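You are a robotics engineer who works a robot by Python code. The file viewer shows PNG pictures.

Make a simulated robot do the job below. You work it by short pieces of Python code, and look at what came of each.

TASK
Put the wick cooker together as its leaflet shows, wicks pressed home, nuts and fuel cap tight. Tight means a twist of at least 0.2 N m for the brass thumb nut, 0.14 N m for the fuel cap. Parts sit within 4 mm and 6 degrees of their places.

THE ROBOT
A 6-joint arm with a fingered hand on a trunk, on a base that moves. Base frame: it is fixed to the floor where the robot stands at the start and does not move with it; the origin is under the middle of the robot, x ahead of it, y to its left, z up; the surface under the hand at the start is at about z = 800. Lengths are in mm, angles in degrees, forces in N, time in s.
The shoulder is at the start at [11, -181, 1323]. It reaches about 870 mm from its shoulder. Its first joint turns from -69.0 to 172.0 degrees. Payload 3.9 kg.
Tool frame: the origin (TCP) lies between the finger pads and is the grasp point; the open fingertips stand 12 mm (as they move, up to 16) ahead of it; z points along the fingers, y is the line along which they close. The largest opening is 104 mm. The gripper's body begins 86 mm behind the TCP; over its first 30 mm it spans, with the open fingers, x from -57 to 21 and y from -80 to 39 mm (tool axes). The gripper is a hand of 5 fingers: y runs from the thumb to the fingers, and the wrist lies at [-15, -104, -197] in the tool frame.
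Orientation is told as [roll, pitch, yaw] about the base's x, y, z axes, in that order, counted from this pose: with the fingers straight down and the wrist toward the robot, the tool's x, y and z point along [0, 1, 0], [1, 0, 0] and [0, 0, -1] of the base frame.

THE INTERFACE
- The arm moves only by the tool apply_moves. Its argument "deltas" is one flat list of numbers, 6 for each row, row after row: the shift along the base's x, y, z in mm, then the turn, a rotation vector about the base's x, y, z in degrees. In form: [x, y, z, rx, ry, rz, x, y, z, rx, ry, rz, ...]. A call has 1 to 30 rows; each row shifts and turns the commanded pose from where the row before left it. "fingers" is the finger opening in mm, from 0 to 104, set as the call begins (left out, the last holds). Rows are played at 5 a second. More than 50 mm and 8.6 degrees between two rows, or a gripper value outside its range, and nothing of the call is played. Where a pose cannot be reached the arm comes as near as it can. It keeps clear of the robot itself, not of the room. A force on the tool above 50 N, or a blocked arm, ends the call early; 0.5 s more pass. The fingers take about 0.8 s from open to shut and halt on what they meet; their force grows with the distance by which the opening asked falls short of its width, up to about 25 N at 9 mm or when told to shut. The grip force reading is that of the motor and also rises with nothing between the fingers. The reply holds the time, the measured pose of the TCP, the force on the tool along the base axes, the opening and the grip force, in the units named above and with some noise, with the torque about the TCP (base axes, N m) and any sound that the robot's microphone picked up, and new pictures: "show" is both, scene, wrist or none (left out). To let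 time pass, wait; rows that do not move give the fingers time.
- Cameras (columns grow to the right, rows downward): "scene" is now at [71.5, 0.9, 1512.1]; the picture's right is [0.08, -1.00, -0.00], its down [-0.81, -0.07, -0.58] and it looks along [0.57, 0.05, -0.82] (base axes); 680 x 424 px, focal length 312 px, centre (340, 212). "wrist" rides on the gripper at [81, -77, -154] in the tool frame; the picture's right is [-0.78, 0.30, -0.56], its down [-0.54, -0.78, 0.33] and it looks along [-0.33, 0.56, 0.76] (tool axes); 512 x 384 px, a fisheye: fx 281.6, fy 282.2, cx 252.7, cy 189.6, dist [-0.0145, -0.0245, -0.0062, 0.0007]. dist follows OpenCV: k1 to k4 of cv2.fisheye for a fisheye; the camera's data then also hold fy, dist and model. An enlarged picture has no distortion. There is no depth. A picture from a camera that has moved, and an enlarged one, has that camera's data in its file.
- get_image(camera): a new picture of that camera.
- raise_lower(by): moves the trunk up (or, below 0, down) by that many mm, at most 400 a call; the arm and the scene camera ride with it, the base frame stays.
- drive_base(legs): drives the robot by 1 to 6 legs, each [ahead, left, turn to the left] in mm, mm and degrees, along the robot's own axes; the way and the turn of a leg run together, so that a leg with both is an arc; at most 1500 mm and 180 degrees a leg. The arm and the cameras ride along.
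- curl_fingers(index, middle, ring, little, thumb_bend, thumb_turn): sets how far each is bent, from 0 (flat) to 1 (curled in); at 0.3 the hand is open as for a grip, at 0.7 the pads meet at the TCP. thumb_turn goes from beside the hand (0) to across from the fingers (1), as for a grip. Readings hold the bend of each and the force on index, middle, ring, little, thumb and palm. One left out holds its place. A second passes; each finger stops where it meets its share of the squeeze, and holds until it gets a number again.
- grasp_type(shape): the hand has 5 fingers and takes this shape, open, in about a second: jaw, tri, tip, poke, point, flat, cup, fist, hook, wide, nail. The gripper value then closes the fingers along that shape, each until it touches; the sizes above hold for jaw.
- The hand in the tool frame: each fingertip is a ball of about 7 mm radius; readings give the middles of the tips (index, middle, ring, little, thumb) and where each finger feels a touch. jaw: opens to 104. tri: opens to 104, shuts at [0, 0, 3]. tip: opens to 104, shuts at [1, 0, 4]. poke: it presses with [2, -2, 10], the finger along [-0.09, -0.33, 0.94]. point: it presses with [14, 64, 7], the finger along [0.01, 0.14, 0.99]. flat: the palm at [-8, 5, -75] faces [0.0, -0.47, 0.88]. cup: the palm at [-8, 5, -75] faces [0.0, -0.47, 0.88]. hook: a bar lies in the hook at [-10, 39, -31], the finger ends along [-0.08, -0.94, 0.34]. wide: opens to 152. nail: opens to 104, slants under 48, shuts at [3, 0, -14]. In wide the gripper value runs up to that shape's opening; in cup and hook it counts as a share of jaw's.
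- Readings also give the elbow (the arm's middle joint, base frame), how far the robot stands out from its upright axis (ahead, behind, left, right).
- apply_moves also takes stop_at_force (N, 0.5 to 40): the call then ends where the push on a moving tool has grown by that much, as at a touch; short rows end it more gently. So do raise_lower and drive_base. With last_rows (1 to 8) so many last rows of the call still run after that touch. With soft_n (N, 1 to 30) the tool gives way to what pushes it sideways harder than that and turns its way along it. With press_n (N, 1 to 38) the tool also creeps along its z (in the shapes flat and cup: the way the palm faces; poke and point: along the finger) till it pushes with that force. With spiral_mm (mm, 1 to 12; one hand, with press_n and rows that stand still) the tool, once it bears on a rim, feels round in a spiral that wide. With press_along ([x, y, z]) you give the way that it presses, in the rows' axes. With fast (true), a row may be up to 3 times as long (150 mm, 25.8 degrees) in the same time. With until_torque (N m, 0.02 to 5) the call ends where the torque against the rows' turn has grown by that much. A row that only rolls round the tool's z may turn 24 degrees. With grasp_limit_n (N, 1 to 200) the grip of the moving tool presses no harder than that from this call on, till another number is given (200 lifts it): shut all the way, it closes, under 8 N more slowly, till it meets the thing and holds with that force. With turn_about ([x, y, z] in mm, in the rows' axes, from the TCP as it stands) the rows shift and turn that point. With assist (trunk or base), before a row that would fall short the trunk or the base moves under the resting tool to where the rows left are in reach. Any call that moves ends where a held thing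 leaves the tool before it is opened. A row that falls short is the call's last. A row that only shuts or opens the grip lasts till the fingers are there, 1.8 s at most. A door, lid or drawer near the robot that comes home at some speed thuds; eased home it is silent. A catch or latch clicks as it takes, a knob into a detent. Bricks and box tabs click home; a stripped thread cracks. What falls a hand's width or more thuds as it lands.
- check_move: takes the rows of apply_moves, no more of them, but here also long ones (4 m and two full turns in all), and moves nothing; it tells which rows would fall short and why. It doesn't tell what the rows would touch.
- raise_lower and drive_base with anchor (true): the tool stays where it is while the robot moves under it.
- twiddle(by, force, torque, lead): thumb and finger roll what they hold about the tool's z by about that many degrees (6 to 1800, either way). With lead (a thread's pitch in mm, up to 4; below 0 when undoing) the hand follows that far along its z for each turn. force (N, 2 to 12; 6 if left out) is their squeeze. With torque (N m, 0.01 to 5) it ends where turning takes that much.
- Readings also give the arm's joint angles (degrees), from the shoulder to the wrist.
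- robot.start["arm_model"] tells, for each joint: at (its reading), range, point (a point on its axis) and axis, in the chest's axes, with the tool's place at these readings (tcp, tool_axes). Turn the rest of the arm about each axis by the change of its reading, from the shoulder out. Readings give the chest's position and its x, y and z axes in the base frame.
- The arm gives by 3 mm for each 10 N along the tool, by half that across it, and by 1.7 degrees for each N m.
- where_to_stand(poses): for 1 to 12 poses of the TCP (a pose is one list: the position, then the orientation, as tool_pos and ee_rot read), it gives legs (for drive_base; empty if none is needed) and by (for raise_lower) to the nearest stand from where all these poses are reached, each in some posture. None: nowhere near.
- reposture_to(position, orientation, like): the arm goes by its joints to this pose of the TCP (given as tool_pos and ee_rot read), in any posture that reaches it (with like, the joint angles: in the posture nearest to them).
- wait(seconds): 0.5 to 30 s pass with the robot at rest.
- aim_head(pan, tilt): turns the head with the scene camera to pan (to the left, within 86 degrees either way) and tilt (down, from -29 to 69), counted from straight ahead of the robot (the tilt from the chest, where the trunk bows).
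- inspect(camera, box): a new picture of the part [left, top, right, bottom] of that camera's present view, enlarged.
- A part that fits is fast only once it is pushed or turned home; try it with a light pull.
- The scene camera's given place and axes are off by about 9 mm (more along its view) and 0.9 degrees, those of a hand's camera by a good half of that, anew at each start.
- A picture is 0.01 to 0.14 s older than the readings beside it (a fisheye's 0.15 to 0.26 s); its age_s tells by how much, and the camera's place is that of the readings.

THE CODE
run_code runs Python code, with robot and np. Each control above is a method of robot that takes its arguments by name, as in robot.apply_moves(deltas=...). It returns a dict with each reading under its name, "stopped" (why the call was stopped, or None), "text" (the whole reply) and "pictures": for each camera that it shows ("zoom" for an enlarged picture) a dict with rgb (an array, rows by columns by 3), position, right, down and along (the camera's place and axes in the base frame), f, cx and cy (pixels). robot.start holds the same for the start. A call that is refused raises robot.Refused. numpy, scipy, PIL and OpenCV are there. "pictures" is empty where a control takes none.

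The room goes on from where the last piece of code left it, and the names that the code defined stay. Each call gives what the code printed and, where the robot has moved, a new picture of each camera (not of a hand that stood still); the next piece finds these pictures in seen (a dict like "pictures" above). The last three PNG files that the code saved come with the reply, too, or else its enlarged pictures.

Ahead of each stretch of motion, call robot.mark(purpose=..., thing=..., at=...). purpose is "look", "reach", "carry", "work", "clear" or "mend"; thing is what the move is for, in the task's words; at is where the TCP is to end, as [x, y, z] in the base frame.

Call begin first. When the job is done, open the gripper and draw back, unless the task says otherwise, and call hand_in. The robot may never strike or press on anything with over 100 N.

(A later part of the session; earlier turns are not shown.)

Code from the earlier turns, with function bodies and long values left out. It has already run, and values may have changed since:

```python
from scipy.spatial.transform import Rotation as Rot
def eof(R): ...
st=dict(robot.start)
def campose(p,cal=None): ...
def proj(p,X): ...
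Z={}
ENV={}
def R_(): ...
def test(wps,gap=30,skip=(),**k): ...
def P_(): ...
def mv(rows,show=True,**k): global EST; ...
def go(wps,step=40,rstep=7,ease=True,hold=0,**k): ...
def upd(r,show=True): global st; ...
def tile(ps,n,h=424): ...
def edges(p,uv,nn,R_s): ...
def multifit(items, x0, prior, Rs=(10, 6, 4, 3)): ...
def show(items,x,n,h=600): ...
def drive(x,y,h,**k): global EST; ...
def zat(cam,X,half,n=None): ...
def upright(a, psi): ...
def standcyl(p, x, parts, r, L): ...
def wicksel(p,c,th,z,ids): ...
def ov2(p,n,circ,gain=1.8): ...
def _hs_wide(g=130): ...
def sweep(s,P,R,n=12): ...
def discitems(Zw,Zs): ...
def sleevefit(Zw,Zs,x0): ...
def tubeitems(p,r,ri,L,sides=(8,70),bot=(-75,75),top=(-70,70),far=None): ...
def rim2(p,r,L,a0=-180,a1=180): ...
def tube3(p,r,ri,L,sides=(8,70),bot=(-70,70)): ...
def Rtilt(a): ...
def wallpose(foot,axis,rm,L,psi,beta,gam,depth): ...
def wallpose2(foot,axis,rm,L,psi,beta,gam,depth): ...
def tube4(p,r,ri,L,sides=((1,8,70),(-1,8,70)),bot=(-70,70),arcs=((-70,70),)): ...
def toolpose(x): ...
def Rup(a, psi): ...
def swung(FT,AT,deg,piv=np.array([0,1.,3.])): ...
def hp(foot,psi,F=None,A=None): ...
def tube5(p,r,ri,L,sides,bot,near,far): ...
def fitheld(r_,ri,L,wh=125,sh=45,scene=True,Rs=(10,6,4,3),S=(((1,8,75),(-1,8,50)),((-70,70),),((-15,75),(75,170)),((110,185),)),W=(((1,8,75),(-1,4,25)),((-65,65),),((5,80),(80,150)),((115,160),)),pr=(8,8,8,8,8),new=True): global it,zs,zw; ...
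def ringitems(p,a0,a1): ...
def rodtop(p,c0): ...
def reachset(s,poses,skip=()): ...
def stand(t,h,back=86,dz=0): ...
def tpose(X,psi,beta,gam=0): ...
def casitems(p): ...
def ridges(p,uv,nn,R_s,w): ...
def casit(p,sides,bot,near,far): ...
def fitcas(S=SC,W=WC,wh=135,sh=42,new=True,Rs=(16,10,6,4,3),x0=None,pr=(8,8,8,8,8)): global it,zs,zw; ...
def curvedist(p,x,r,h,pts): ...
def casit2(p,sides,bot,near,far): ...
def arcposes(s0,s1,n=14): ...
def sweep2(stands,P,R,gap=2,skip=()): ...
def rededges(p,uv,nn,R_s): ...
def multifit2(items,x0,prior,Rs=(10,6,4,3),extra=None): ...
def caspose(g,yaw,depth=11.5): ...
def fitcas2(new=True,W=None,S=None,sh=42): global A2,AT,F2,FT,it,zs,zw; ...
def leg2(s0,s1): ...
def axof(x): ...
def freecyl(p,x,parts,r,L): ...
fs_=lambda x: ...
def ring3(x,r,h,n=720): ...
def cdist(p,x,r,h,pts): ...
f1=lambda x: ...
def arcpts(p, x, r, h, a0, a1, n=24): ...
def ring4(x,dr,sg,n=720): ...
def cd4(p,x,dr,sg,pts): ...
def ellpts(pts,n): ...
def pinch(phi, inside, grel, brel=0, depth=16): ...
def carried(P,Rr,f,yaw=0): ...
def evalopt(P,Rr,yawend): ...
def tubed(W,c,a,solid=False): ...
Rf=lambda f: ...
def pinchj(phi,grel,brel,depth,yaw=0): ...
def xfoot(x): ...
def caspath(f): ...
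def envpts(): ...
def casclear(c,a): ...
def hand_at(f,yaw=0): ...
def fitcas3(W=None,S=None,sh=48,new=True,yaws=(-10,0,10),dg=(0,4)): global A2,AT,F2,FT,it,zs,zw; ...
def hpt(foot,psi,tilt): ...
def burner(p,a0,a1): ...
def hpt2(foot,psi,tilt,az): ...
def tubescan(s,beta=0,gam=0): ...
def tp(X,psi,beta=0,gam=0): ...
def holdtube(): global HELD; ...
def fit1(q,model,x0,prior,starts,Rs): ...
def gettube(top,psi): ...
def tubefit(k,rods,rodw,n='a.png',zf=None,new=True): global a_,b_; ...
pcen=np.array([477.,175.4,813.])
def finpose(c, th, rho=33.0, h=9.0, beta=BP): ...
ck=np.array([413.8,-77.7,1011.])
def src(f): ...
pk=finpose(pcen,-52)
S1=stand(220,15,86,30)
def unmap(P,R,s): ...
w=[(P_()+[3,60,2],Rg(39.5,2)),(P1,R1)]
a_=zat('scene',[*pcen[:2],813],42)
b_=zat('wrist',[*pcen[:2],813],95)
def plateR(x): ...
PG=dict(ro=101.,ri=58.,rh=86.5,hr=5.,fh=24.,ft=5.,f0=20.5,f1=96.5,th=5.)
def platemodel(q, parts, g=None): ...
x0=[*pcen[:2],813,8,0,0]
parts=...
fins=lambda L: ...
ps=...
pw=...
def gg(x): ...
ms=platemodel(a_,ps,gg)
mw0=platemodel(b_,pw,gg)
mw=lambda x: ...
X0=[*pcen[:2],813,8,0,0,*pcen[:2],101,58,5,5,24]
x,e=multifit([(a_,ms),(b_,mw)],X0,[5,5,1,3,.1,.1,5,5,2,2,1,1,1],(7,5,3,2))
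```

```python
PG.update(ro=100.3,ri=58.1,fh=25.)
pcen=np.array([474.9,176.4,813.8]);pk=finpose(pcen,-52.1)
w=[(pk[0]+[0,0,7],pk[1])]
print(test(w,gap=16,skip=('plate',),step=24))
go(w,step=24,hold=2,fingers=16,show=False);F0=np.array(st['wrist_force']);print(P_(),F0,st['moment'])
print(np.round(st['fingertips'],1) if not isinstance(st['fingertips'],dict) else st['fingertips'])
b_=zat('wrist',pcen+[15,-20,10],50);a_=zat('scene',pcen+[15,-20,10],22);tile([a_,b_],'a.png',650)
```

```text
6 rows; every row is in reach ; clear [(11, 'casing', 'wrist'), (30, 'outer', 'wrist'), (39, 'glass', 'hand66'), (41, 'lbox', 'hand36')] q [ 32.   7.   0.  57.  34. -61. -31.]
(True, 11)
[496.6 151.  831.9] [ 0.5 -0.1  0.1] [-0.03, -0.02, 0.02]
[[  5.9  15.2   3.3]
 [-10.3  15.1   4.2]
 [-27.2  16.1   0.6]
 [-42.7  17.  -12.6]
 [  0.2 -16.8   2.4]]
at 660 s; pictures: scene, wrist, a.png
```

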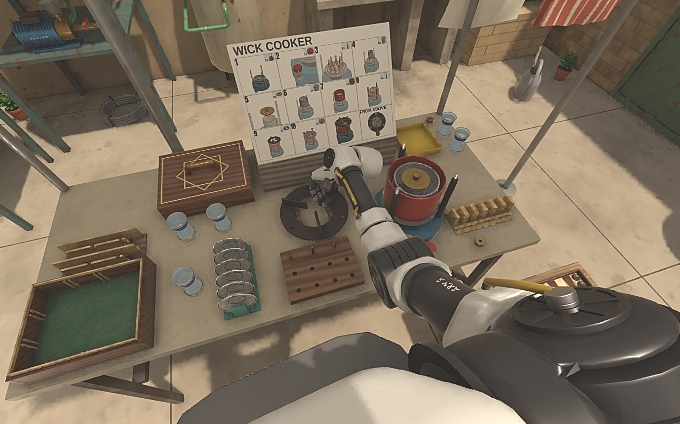

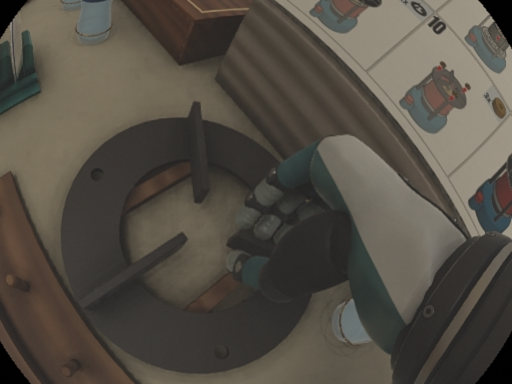

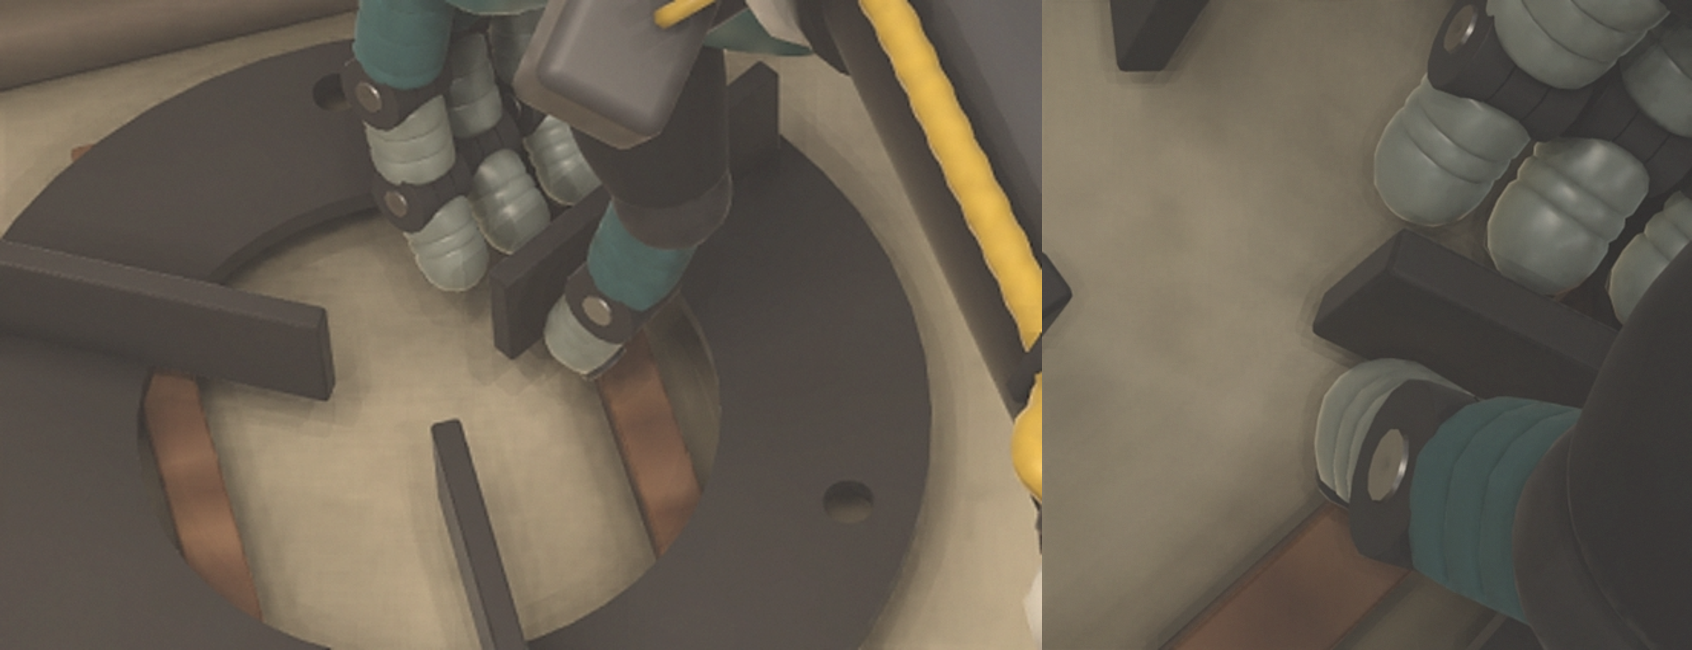

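```python
pw=[('out',20,50),('out',70,170),('out',190,262),('in',10,45),('in',195,280),('hole',120),('hole',240)]+[('fin',180,-1,24,50),('fin',60,1,24,50)]
def platefit(q,parts,x0,prior=(5,5,3,3,3,3),Rs=(8,5,3,2),starts=None):
    m=platemodel(q,parts)
    if starts is None: x,e=multifit([(q,m)],x0,prior,Rs)
    else: x,e=fit1(q,m,x0,prior,starts,Rs)
    return x,e,m
def intool(x):
    Rm=plateR(x);return R_().T@(np.array(x[:3])-P_()),R_().T@Rm
def tipsplate(x):
    T=np.array(st['fingertips'])@R_().T+P_();L=(T-np.array(x[:3]))@plateR(x)@Rot.from_euler('z',-60,degrees=True).as_matrix();return L
b_=zat('wrist',pcen,135)
x,e,m=platefit(b_,pw,[*pcen,7.9,0,0],(5,5,3,3,1,1));print(x.round(2),e);show([(b_,m)],x,'a.png',800);print(tipsplate(x).round(1))
```

```text
[475.1 175.7 815.1   7.9  -0.3  -0. ] 0.270732991945724
[[ 26.3  17.   14.6]
 [ 42.1  16.9  10.6]
 [ 59.4  17.8  10.8]
 [ 77.1  18.6  20.8]
 [ 32.  -15.   14.3]]
at 660 s; pictures: a.png
```

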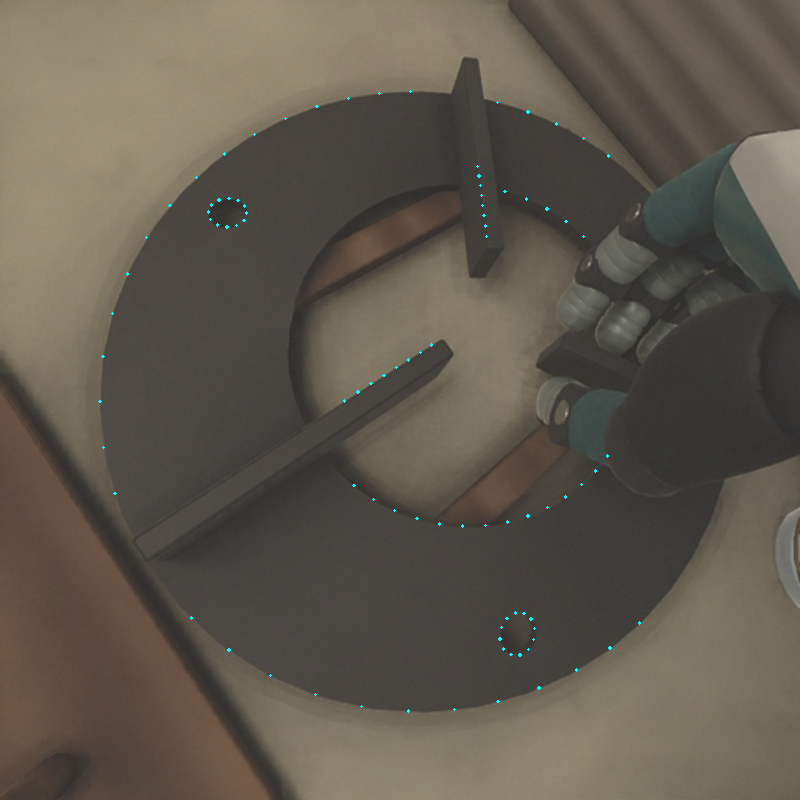

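```python
u=np.array([np.cos(np.radians(-52.1)),np.sin(np.radians(-52.1)),0]);v=np.array([-u[1],u[0],0])
d=2.2*u-1.0*v
r=mv([[*(d[:2]*.6),-1.5,0,0,0],[*(d[:2]*.4),-1.5,0,0,0]]+[[0,0,-1,0,0,0]]*5,stop_at_force=1.8)
print(st['stopped'],tipsplate(x).round(1))
```

```text
t 661.6 pos [499.0, 149.7, 829.4] rot [10.9, 0.0, 37.8] F [0.0, -0.8, 0.4] M [-0.02, 0.01, -0.02] gap 16.3 ff [0.1, 0.0, 0.3, 0.0, 0.0, 0.0] STOP stopped in row 3: the force on the tool changed by as much as was aske 
stopped in row 3: the force on the tool changed by as much as was asked; the commanded pose now lies on the row's line, as far along as the tool got [[ 28.9  18.1  12.1]
 [ 44.6  18.    8.1]
 [ 61.9  18.9   8.3]
 [ 79.6  19.8  18.3]
 [ 34.6 -13.9  11.8]]
at 662 s; pictures: scene, wrist
```

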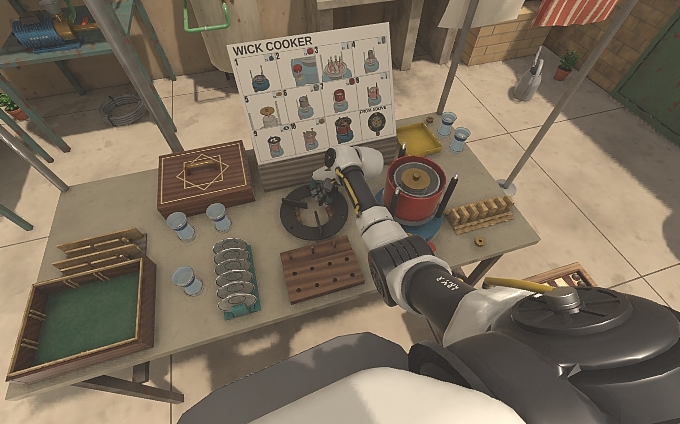

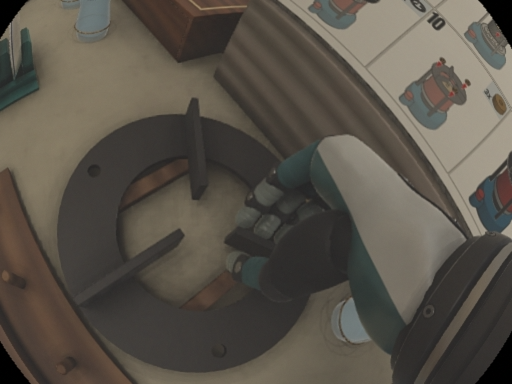

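```python
d=-1.8*v
r=mv([[*d[:2],0,0,0,0]]+[[0]*6]*6,fingers=0,grasp_limit_n=17)
print(np.round(st['fingertips'],1),st['bend'],st['gripper_force']);print(st['text'])
b_=zat('wrist',pcen,135)
x,e,m=platefit(b_,pw,x,(5,5,3,3,1,1));print(x.round(2),e);show([(b_,m)],x,'a.png',800);print(tipsplate(x).round(1))
```

```text
t 663.2 pos [497.1, 148.2, 829.1] rot [10.8, 0.0, 38.0] F [0.4, 0.43, 0.87] M [-0.01, 0.01, 0.14] gap 0.7 ff [7.6, 4.4, 2.1, 2.0, 16.4, 0.1]  
[[  6.    6.8   3.5]
 [-11.1   7.5   4.1]
 [-26.8   7.   -0.2]
 [-43.5   5.1 -12.1]
 [ -0.1  -7.9   2.6]] [0.7, 0.7, 0.7, 0.71, 0.7, 1.0] 16.1
clock: 663.2
tool_pos: [497.1, 148.2, 829.1]
ee_rot: [10.8, 0.0, 38.0]
wrist_force: [-0.2, -0.2, 0.2]
mean force: [0.4, 0.43, 0.87]
moment: [-0.01, 0.01, 0.14]
finger_gap: 0.7
gripper_force: 16.1
shape: jaw
bend: [0.7, 0.7, 0.7, 0.71, 0.7, 1.0]
finger forces: [7.6, 4.4, 2.1, 2.0, 16.4, 0.1]
fingertips: [[6.0, 6.8, 3.5], [-11.1, 7.5, 4.1], [-26.8, 7.0, -0.2], [-43.5, 5.1, -12.1], [-0.1, -7.9, 2.6]]
touch: [[5.7, 3.0, 4.3], [-10.8, 2.5, 4.1], [-27.0, 1.7, 0.5], [-42.5, 0.8, -11.6], [-0.1, -2.3, 3.1]]
joint angles: [31.9, 6.9, 0.0, 56.4, 33.5, -60.6, -30.9]
elbow: [135.8, 43.1, 1087.6]
joints allow a turn about the tool's z of: [100.0, -20.0]
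trunk travel left (down, up): [-454.0, 3.0]
robot x, y, heading: [-118.0, 204.9, 15.2]
stands out: [640.0, 308.0, 284.0, 353.0]
chest position: [-148.5, 191.8, 1350.4]
chest axes: [[0.9659, 0.2589, -0.0013], [-0.2589, 0.9659, 0.0023], [0.0019, -0.0019, 1.0]]
head pan, tilt: [-22.1, 53.9]
[475.9 176.1 815.8   6.4  -0.1  -0. ] 0.22527320561944664
[[28.3  7.5 11.1]
 [45.   8.7  7.3]
 [61.2  8.6  8.5]
 [79.9  7.2 17. ]
 [34.9 -7.  10.8]]
at 663 s; pictures: scene, wrist, a.png
```

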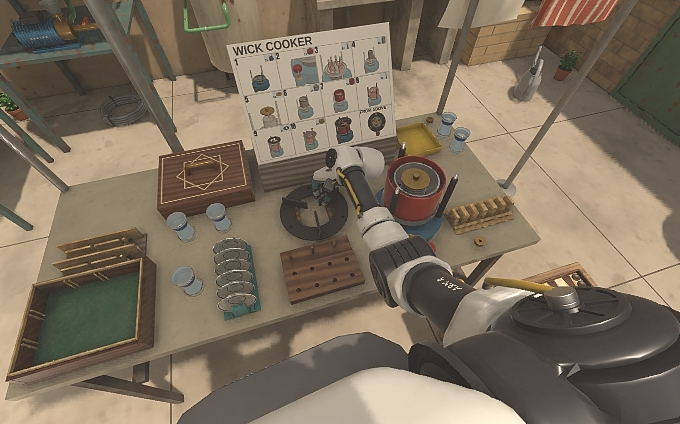

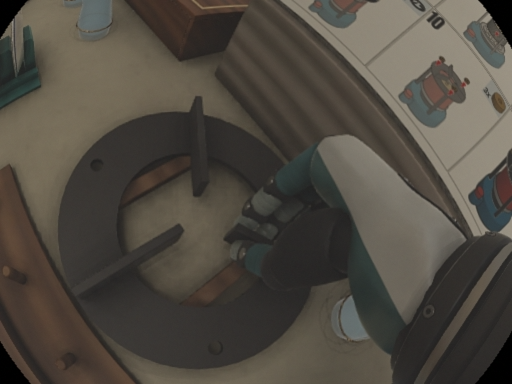

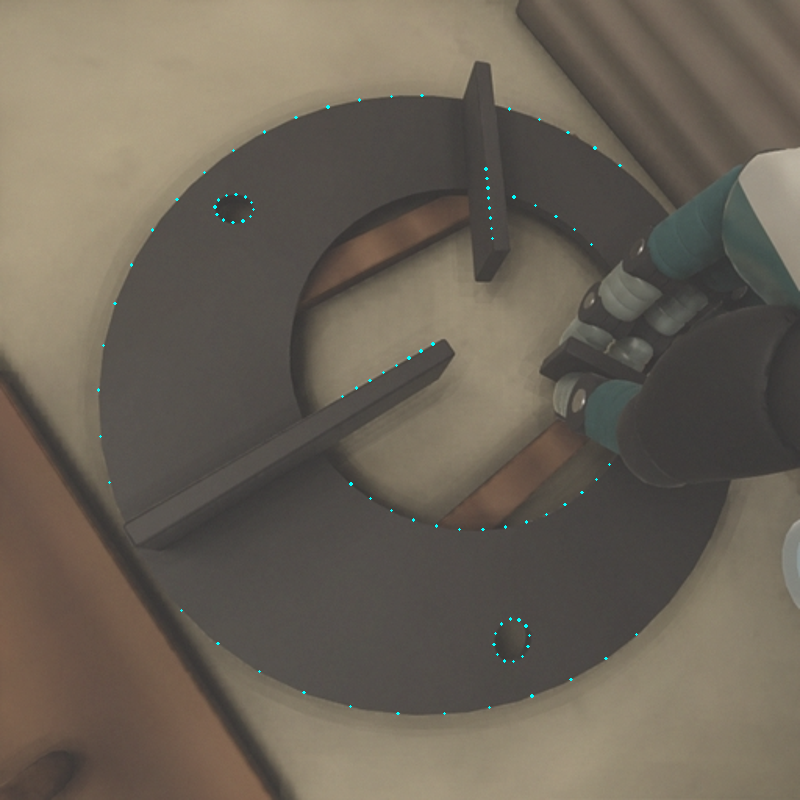

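```python
robot.mark(purpose='carry',thing='top plate',at=[436,-103,1026])
ENV.pop('plate',None)
r=mv([[0,0,2,0,0,0],[0,0,4,0,0,0],[0,0,5,0,0,0],[0,0,5,0,0,0]]+[[0]*6]*3)
print(np.round(st['fingertips'],1))
b_=zat('wrist',pcen+[0,0,14],135)
x2,e,m=platefit(b_,pw,x+[0,0,14,0,0,0],(8,8,8,6,6,6),(14,10,6,3,2),starts=[[0,0,0,dy,a,b] for dy in(0,-3) for a,b in((0,0),(-3,-2),(-6,-5))]);print(x2.round(2),e);show([(b_,m)],x2,'a.png',800);print(tipsplate(x2).round(1))
```

```text
t 664.9 pos [498.1, 147.8, 844.2] rot [10.6, 0.1, 37.7] F [0.19, 0.11, -3.84] M [-0.13, -0.08, 0.0] gap 0.0 ff [9.9, 4.4, 3.7, 0.0, 14.6, 0.0]  
[[  5.7   8.8   4.6]
 [-11.1   7.5   4.1]
 [-26.9   4.3  -0.8]
 [-41.    3.3 -12.3]
 [  0.9  -7.1   3.1]]
[482.2 177.8 825.7   3.9  -7.4   2.1] 0.36444102343601337
[[ 27.4   3.2  13.8]
 [ 43.7   3.3   9.8]
 [ 60.4   1.1  10. ]
 [ 77.1   0.4  17.3]
 [ 33.4 -12.3  12.3]]
at 665 s; pictures: scene, wrist, a.png
```

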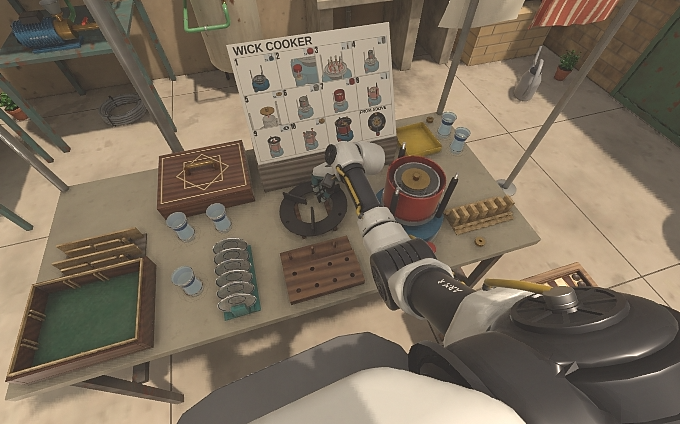

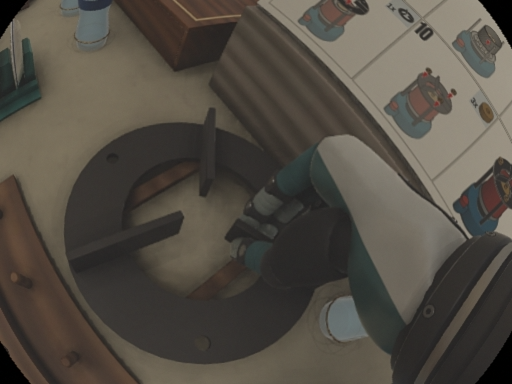

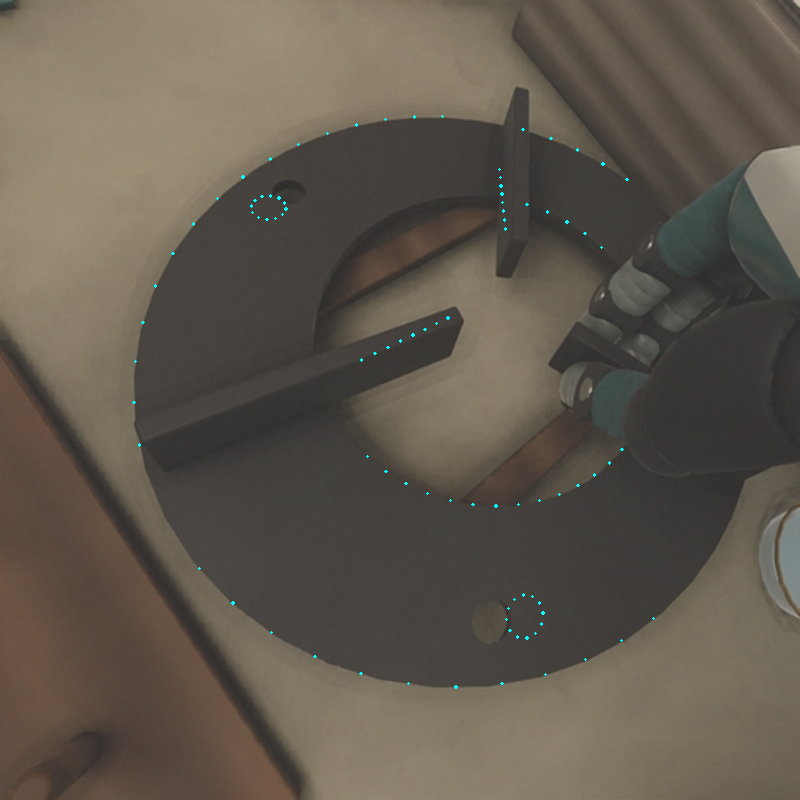

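```python
x2,e,m=platefit(b_,pw,[482.2,177.8,825.7,-3,-7.4,2.1],(8,8,8,6,6,6),(14,10,6,3,2),starts=[[0,0,0,dy,0,0] for dy in(1,-1,-3)]);print(x2.round(2),e);print(tipsplate(x2).round(1))
a_=zat('scene',x2[:3],42)
ps=[('out',-20,50),('out',70,110),('out',250,285),('outb',125,170),('outb',195,240),('in',75,165),('in',195,280),('hole',0),('hole',120),('hole',240)]+[('fin',60,-1,24,50),('fin',180,1,24,50)]
x3,e,m2=platefit(a_,ps,x2,(8,8,8,6,6,6),(10,6,3,2));print(x3.round(2),e)
show([(a_,lambda _:m2(x3)),(b_,lambda _:m(x2))],0,'a.png',750)
```

```text
[482.2 177.8 826.   -2.4  -7.7   2.1] 0.2956384507866897
[[27.   6.2 13.4]
 [43.2  8.1  9.3]
 [60.1  7.8  9.5]
 [76.8  8.8 16.7]
 [34.7 -8.6 11.9]]
[484.2 178.2 823.3  -2.3  -7.5   2. ] 0.34566643417926624
at 665 s; pictures: a.png
```

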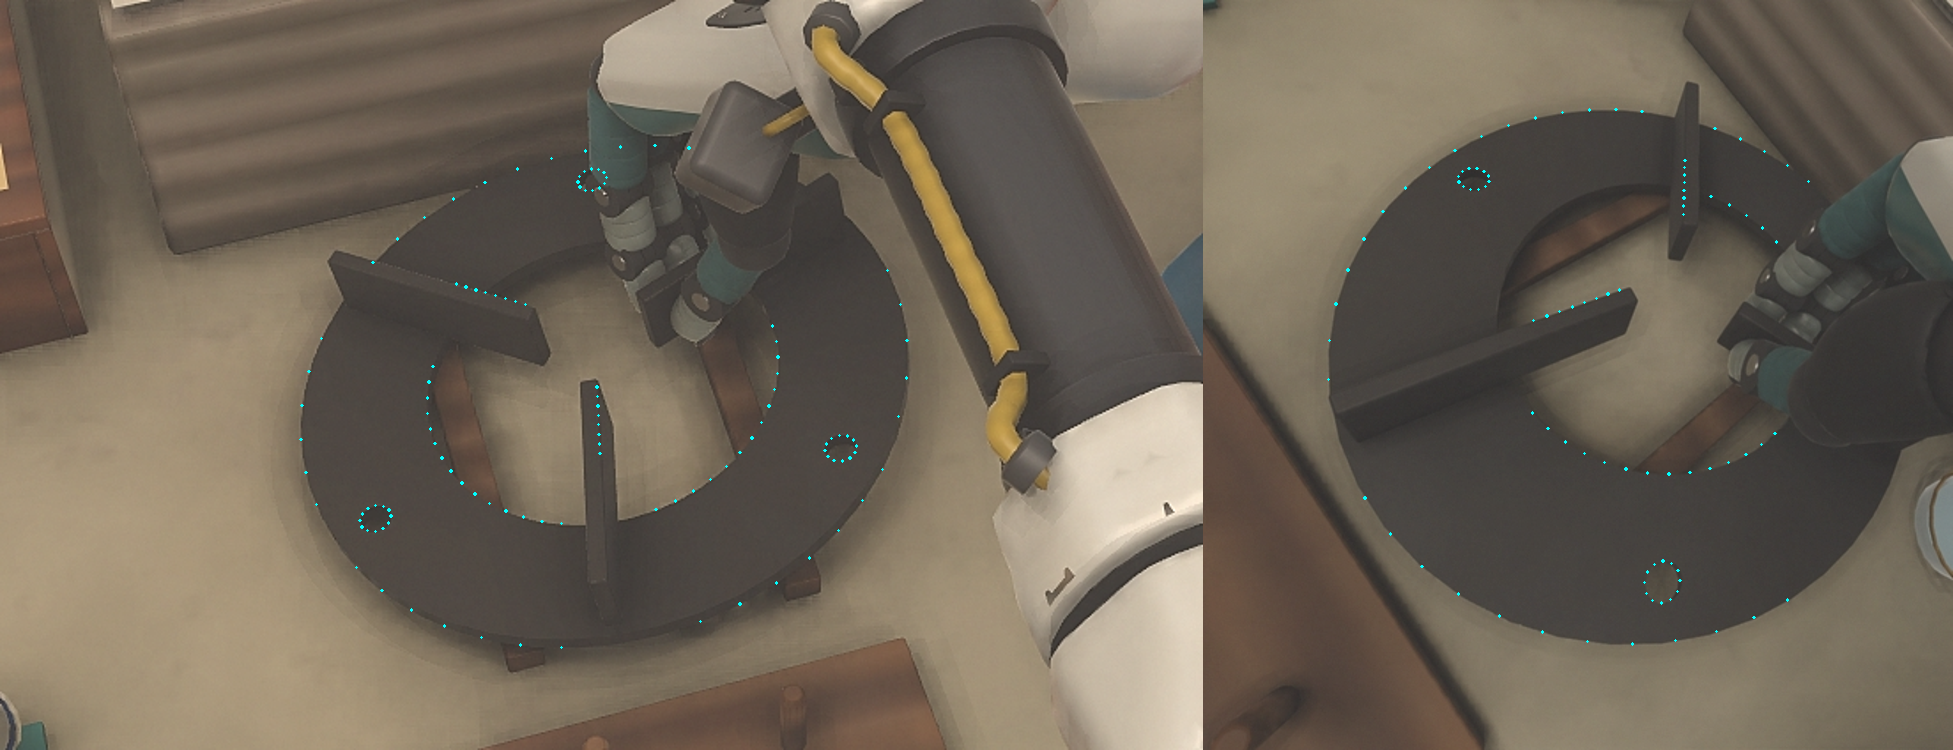

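```python
cT,RT=intool(x2);print('in tool',cT.round(1),Rot.from_matrix(RT).as_rotvec(degrees=True).round(1));LOGP=[(cT,RT)]
def toolfor(c,az,tilt=(0,0),cT_=None,RT_=None):
    cT_=cT if cT_ is None else cT_;RT_=RT if RT_ is None else RT_
    Rm=plateR([0,0,0,az,*tilt]);Rr=Rm@RT_.T;return np.array(c,float)-Rr@cT_,Rr
def predict():
    c=P_()+R_()@cT;Rm=R_()@RT;n=Rm[:,2];tl=np.degrees([-n[1],n[0]]);R0=Rot.from_rotvec([*tl,0],degrees=True).as_matrix().T@Rm
    return np.r_[c,np.degrees(np.arctan2(R0[1,0],R0[0,0])),tl]
def pdiff(a,b): return (b[0]-a[0]).round(1),(R_()@Rot.from_matrix(b[1]@a[1].T).as_rotvec(degrees=True)).round(1)
g=toolfor([478,176,852],-2.4);print(g[0],eof(g[1]))
print(test([g],gap=2,step=8,rstep=2))
gf=toolfor(ck+[0,0,30],9.6);print(gf[0],eof(gf[1]),reachset((*st['robot x, y, heading'],30),[gf,toolfor(ck,9.6)],skip=('knob','rodB','rodL','rodR')))
```

```text
in tool [28.9  5.9 24.6] [ 70.  152.5  17.9]
[492.9 144.1 867.4] [15.4 -6.2 37.5]
5 rows; every row is in reach ; clear [(2, 'casing', 'wrist'), (17, 'outer', 'wrist'), (27, 'inner', 'wrist'), (41, 'lbox', 'hand39')] q [ 27.  11.   0.  68.  44. -63. -29.]
(True, 2)
[ 435.  -105.8 1056.4] [15.4 -6.2 49.5] (array([17.6, 20.6]), array([[ 17. ,  60.4,   0. ,  84.3,  96.8, -77.9, -34.2],
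       [ 16.3,  57.4,   0. ,  81.8,  94.6, -77.2, -37.2]]))
at 665 s; pictures: scene, wrist
```

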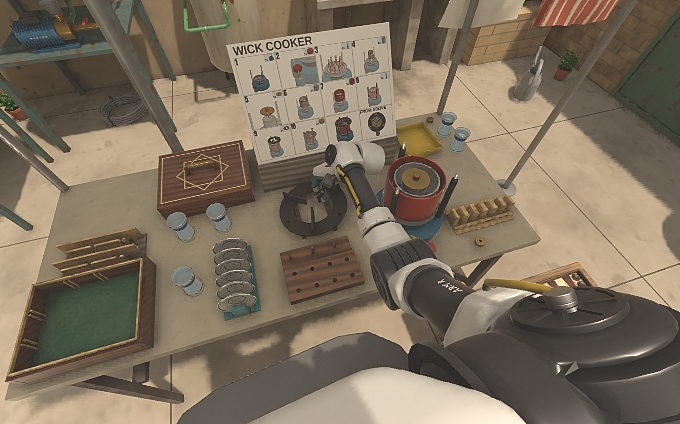

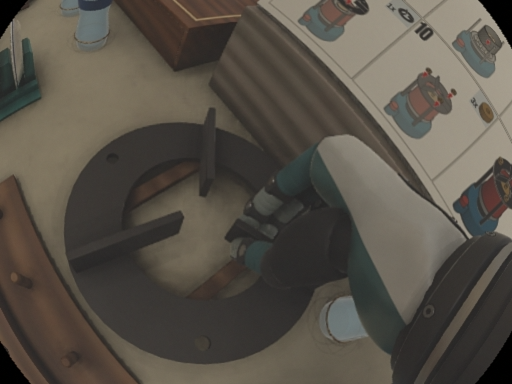

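```python
g=toolfor([476,186,862],0)
w=[(P_()+[-1,3,16],None),g]
ok,c=test(w,gap=2,step=9,rstep=2)
if ok and c>=7:
    go(w,step=9,rstep=2,hold=3)
    print(np.round(st['fingertips'],1))
    xp=predict();b_=zat('wrist',xp[:3],135)
    x2,e,m=platefit(b_,pw,xp,(8,8,8,6,6,6),(14,10,6,3,2),starts=[[0,0,0,dy,a,b] for dy in(0,-3) for a,b in((0,0),(-3,-2))]);print(xp.round(1),x2.round(2),e);show([(b_,m)],x2,'a.png',800);print(tipsplate(x2).round(1))
    LOGP.append(intool(x2));print(pdiff(LOGP[-2],LOGP[-1]))
```

```text
8 rows; every row is in reach ; clear [(15, 'casing', 'wrist'), (30, 'outer', 'wrist'), (37, 'rodL', 'arm'), (39, 'rodL', 'wrist')] q [ 28.  11.   0.  68.  44. -66. -30.]
t 667.2 pos [492.3, 153.8, 878.4] rot [15.6, -6.3, 40.1] F [-0.03, -0.06, -3.45] M [-0.1, -0.07, -0.02] gap 0.5 ff [9.6, 4.4, 4.1, 0.1, 14.9, 0.1]  
[[  4.5   9.8   3.8]
 [-11.1   7.5   4.1]
 [-26.4   5.3  -0.4]
 [-41.    3.3 -12.3]
 [  0.1  -7.4   2.9]]
[475.9 185.7 862.5   0.3   0.2   0.1] [472.8 183.1 863.6   2.1   0.3   1. ] 0.29466579269789117
[[27.7 10.3 13.3]
 [42.8 10.6  8.8]
 [58.9 10.7  9. ]
 [76.3 10.2 16.5]
 [34.6 -6.  11. ]]
(array([ 0.4, -3.9, -1.5]), array([0.1, 0.9, 1.8]))
at 667 s; pictures: scene, wrist, a.png
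```

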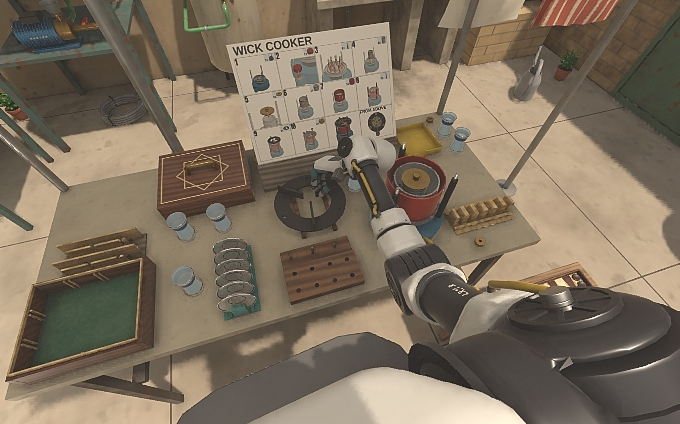

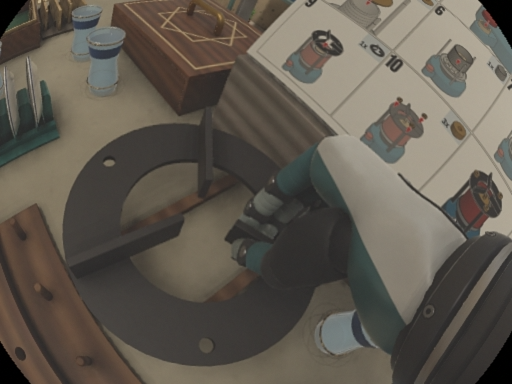

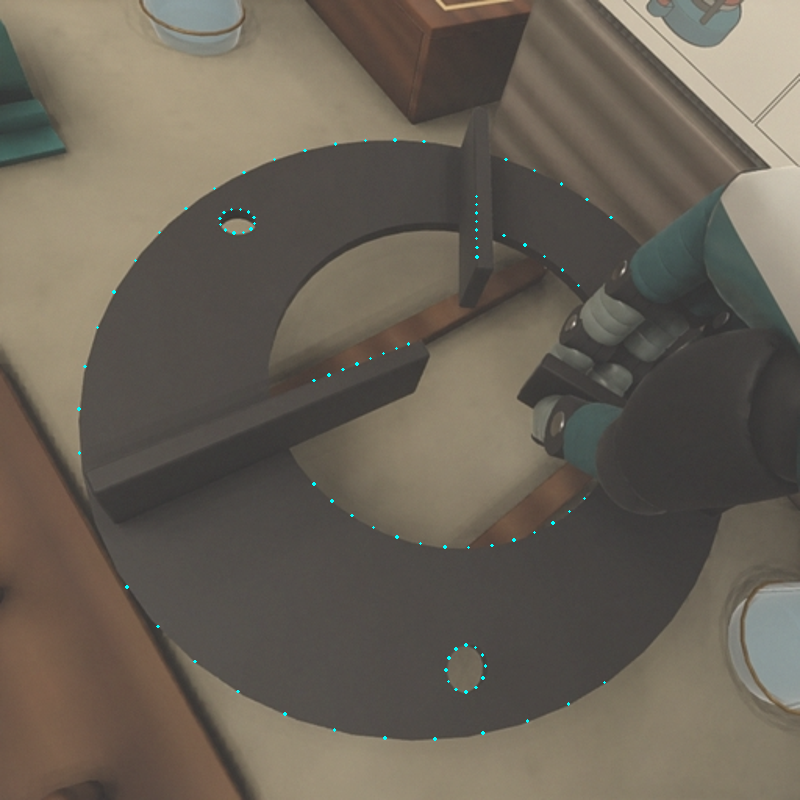

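```python
pw=[('out',20,50),('out',70,170),('out',190,262),('in',195,280),('hole',120),('hole',240)]+[('fin',180,-1,24,50)]
def relook(n='a.png',half=135,parts=None,xp=None,starts=None):
    global b_,cT,RT
    xp=predict() if xp is None else xp;b_=zat('wrist',xp[:3],half)
    x2,e,m=platefit(b_,parts or pw,xp,(8,8,8,6,6,6),(14,10,6,3,2),starts=starts or [[0,0,0,dy,0,0] for dy in(0,-2,2)]);show([(b_,m)],x2,n,800)
    LOGP.append(intool(x2));print('plate',x2.round(1),round(e,2),'change',pdiff(LOGP[-2],LOGP[-1]));cT,RT=LOGP[-1];return x2
cT,RT=LOGP[-1]
for i in range(2):
    upd(robot.wait(seconds=1.0));x2=relook();print(np.round(st['fingertips'],1).tolist())
```

```text
t 668.2 pos [492.4, 154.0, 878.4] rot [15.7, -6.3, 40.1] F [0.09, 0.04, -3.72] M [-0.09, -0.07, 0.0] gap 0.2 ff [10.4, 3.4, 4.8, 1.0, 16.2, 0.0]  
plate [472.5 183.  863.5   2.2   0.3   0.8] 0.28 change (array([ 0. , -0.2,  0.2]), array([-0. , -0.2,  0.1]))
[[8.0, 7.4, 4.1], [-11.1, 7.5, 4.1], [-27.1, 5.3, 0.3], [-41.5, 4.5, -11.6], [-0.2, -7.3, 2.8]]
t 669.2 pos [492.3, 153.9, 878.3] rot [15.7, -6.3, 40.1] F [0.02, -0.36, -3.85] M [-0.09, -0.09, 0.01] gap 0.3 ff [9.6, 3.9, 4.6, 0.9, 15.5, 0.1]  
plate [470.5 181.5 863.    5.3   0.6   0. ] 0.06 change (array([ 0.1, -2.6,  0.2]), array([ 0.3, -0.8,  3.1]))
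[[8.0, 7.4, 4.1], [-11.1, 7.5, 4.1], [-27.1, 5.3, 0.3], [-40.4, 4.9, -11.7], [-0.2, -7.3, 2.8]]
at 669 s; pictures: scene, wrist, a.png
```

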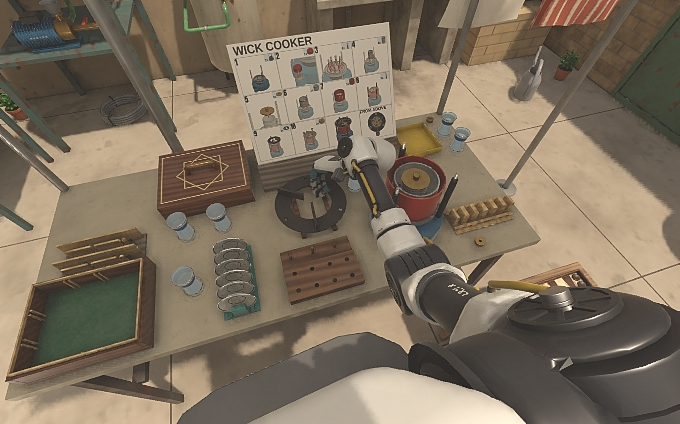

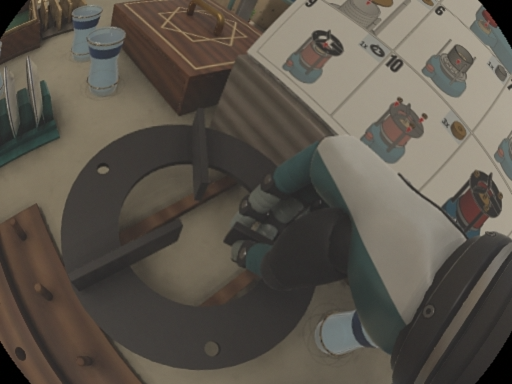

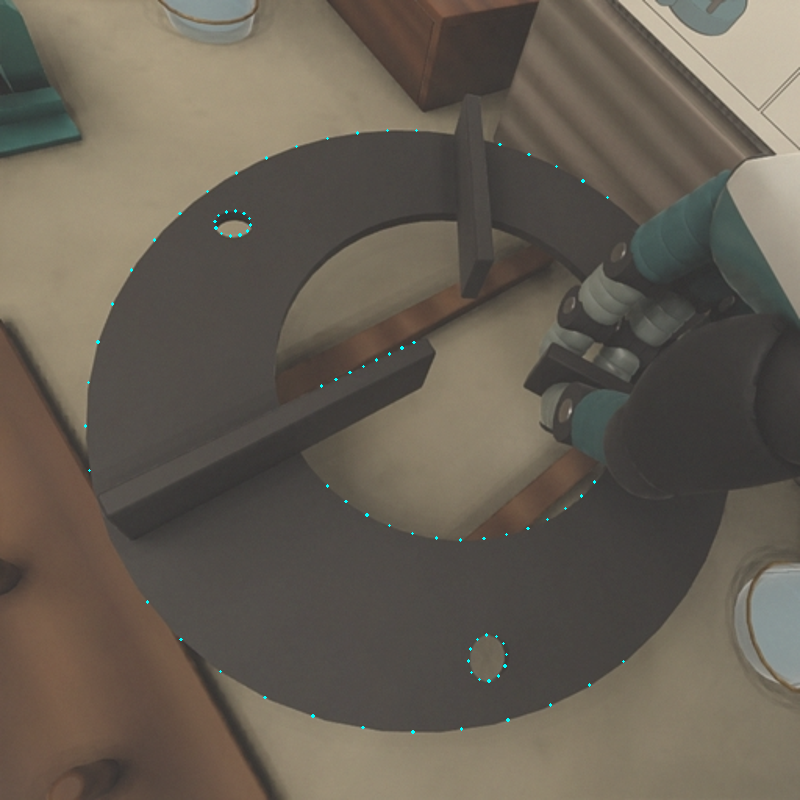

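```python
print(tipsplate(x2).round(1),st['bend'])
for i in range(3):
    r=upd(robot.wait(seconds=.6));x2=relook();print(np.round(st['fingertips'],1).tolist(),st['bend'])
print(tipsplate(x2).round(1));print(st['text'])
c1=zat('wrist',P_()+[-4,4,-4],32);c2=zat('scene',P_()+[-4,4,-4],13);tile([c2,c1],'a.png',650)
```

```text
[[25.2  9.  14. ]
 [43.5 11.1  9. ]
 [60.  10.4  8.2]
 [76.1 10.5 16.3]
 [34.6 -4.8 11.6]] [0.7, 0.7, 0.7, 0.71, 0.7, 1.0]
t 669.8 pos [492.4, 153.9, 878.3] rot [15.7, -6.3, 40.1] F [0.05, 0.32, -3.92] M [-0.12, -0.07, 0.06] gap 0.2 ff [9.7, 3.8, 4.6, 1.0, 15.5, 0.0]  
plate [470.6 181.7 862.9   5.1   0.5   0. ] 0.3 change (array([0. , 0.2, 0.1]), array([-0.1, -0. , -0.2]))
[[8.0, 7.4, 4.1], [-11.1, 7.5, 4.1], [-27.1, 5.3, 0.3], [-40.4, 4.9, -11.7], [-0.2, -7.3, 2.8]] [0.7, 0.7, 0.7, 0.71, 0.7, 1.0]
t 670.4 pos [492.4, 153.9, 878.4] rot [15.7, -6.3, 40.1] F [-0.17, 0.02, -3.86] M [-0.1, -0.09, -0.01] gap 0.0 ff [10.1, 3.1, 5.4, 1.0, 15.0, 0.0]  
plate [470.8 181.8 862.9   4.9   0.3   0.4] 0.33 change (array([-0. ,  0.2, -0. ]), array([-0.2,  0.3, -0.2]))
[[8.0, 7.4, 4.1], [-11.1, 7.5, 4.1], [-28.1, 6.0, -1.2], [-41.5, 4.6, -13.3], [-0.2, -7.3, 2.8]] [0.69, 0.7, 0.7, 0.71, 0.7, 1.0]
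t 671.0 pos [492.4, 153.9, 878.4] rot [15.7, -6.3, 40.1] F [-0.05, 0.19, -3.38] M [-0.1, -0.06, -0.01] gap 0.0 ff [10.9, 3.1, 5.7, 0.5, 16.3, 0.0]  
plate [471.6 182.2 863.    3.7   0.5   1.7] 0.25 change (array([-0.2,  0.8, -0.1]), array([ 0.2,  1.3, -1.2]))
[[8.0, 7.4, 4.1], [-11.1, 7.5, 4.1], [-27.7, 5.2, 0.5], [-41.5, 4.6, -13.3], [-0.2, -7.3, 2.8]] [0.7, 0.7, 0.7, 0.71, 0.7, 1.0]
[[24.6  8.  14.5]
 [42.9 10.8  9.8]
 [60.  10.6  8.9]
 [76.9 10.7 18.8]
 [34.5 -5.4 11.9]]
clock: 671.0
tool_pos: [492.4, 153.9, 878.4]
ee_rot: [15.7, -6.3, 40.1]
wrist_force: [-0.3, -0.7, -4.4]
mean force: [-0.05, 0.19, -3.38]
moment: [-0.1, -0.06, -0.01]
finger_gap: 0.0
gripper_force: 17.2
shape: jaw
bend: [0.7, 0.7, 0.7, 0.71, 0.7, 1.0]
finger forces: [10.9, 3.1, 5.7, 0.5, 16.3, 0.0]
fingertips: [[8.0, 7.4, 4.1], [-11.1, 7.5, 4.1], [-27.7, 5.2, 0.5], [-41.5, 4.6, -13.3], [-0.2, -7.3, 2.8]]
touch: [[7.9, 3.8, 2.5], [-11.4, 2.2, 3.5], [-31.4, 2.9, 5.9], [-40.8, -1.3, -12.9], [-0.2, -3.2, 4.2]]
joint angles: [28.1, 10.4, 0.0, 68.9, 43.5, -66.2, -29.6]
elbow: [123.1, 18.4, 1078.1]
trunk travel left (down, up): [-454.0, 3.0]
robot x, y, heading: [-118.0, 204.9, 15.2]
stands out: [634.0, 308.0, 284.0, 373.0]
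chest position: [-147.8, 192.1, 1350.2]
chest axes: [[0.9659, 0.259, -0.0018], [-0.259, 0.9659, 0.0026], [0.0025, -0.002, 1.0]]
head pan, tilt: [-22.1, 53.9]
at 671 s; pictures: scene, wrist, a.png
```

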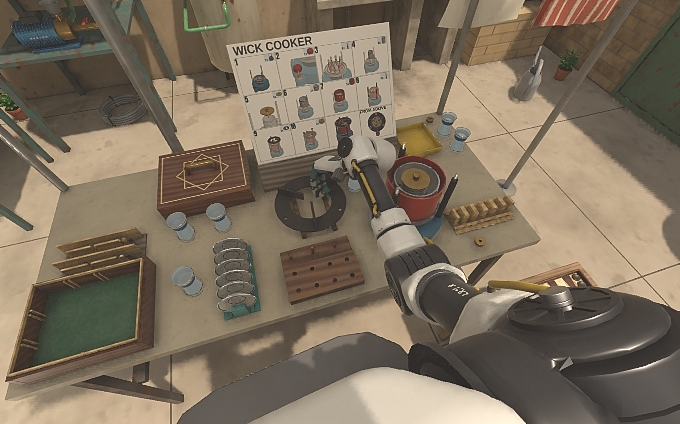

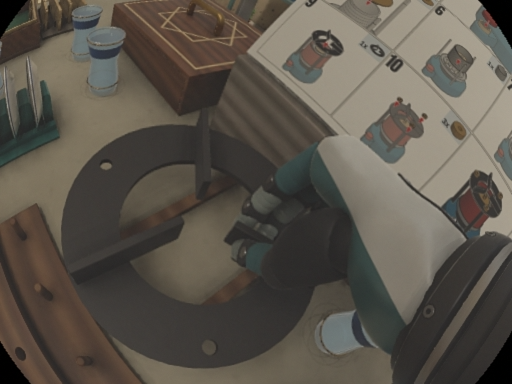

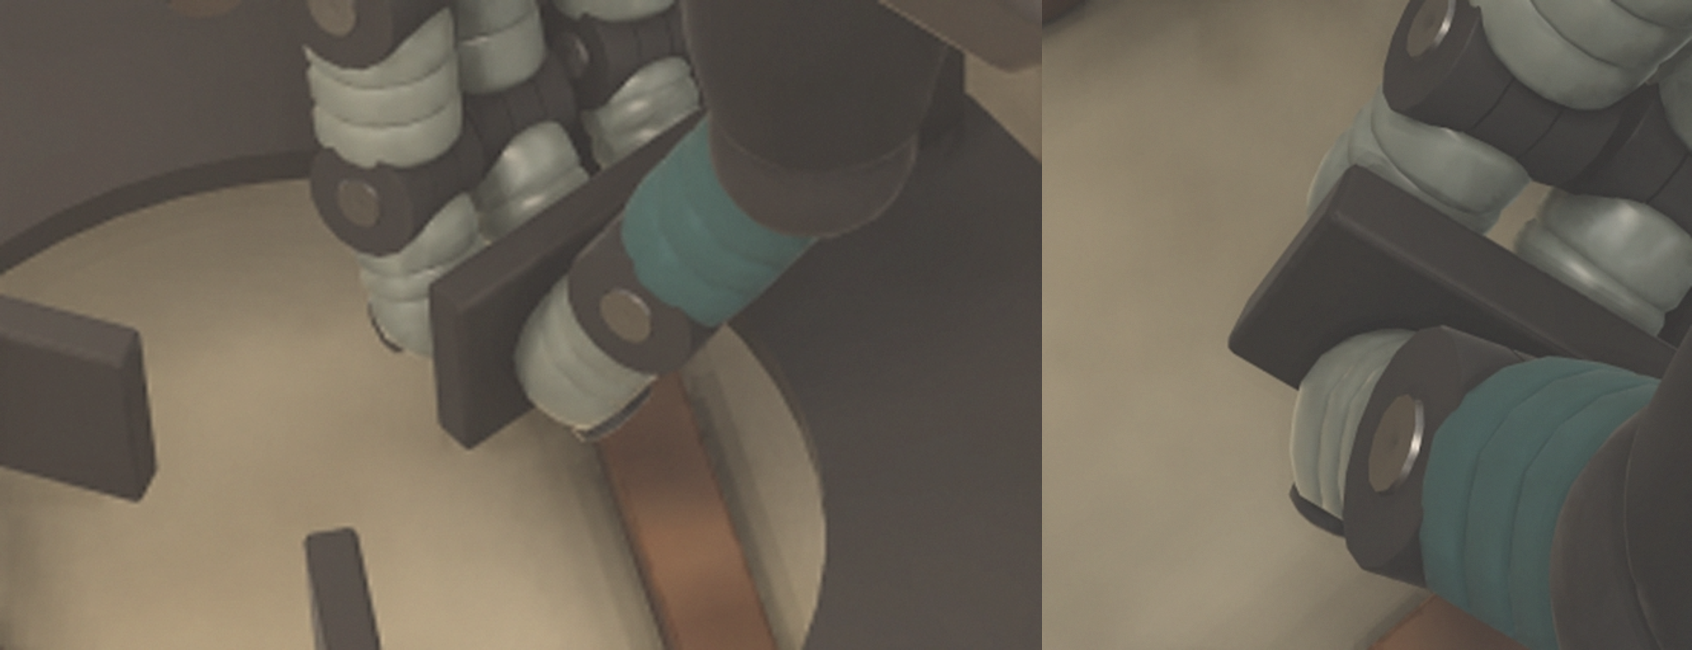

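```python
ims=[c1]
for i in range(2):
    r=upd(robot.wait(seconds=1.0));x2=relook('b.png');print(np.round(st['fingertips'],1).tolist(),r.get('touch'));ims.append(zat('wrist',P_()+[-4,4,-4],32))
print(tipsplate(x2).round(1));tile(ims,'a.png',600)
```

```text
t 672.0 pos [492.3, 153.9, 878.4] rot [15.7, -6.3, 40.1] F [0.09, 0.06, -3.91] M [-0.11, -0.09, 0.04] gap 0.0 ff [10.1, 3.5, 5.1, 0.0, 15.0, 0.1]  
plate [472.  181.3 861.9   2.7  -2.3   2.8] 0.3 change (array([-1.2, -0.3,  0.8]), array([-2.8,  1.1, -1. ]))
[[5.2, 9.1, 4.3], [-11.1, 7.5, 4.1], [-27.7, 5.2, 0.5], [-42.8, 4.4, -13.0], [-0.2, -7.3, 2.8]] [[5.8, 3.8, 3.8], [-10.7, 2.1, 3.1], [-30.2, 2.2, 6.0], None, [-0.4, -3.2, 3.9]]
t 673.0 pos [492.4, 153.9, 878.4] rot [15.7, -6.3, 40.1] F [-0.08, 0.14, -3.71] M [-0.12, -0.04, 0.01] gap 0.0 ff [10.1, 3.7, 5.0, 0.0, 15.0, 0.1]  
plate [472.  181.3 862.    2.7  -2.3   2.7] 0.29 change (array([ 0., -0., -0.]), array([ 0. , -0.1,  0. ]))
[[5.2, 9.1, 4.3], [-11.1, 7.5, 4.1], [-27.7, 5.2, 0.5], [-42.8, 4.4, -13.0], [-0.2, -7.3, 2.8]] [[6.4, 4.2, 3.3], [-9.9, 1.9, 3.0], [-29.8, 2.0, 6.1], None, [-1.2, -3.2, 4.3]]
[[26.3 10.1 14.5]
 [42.1 11.3 10.1]
 [59.2 11.4  8.7]
 [77.5 11.4 17.3]
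 [34.  -5.2 11.7]]
at 673 s; pictures: scene, wrist, b.png, a.png
```

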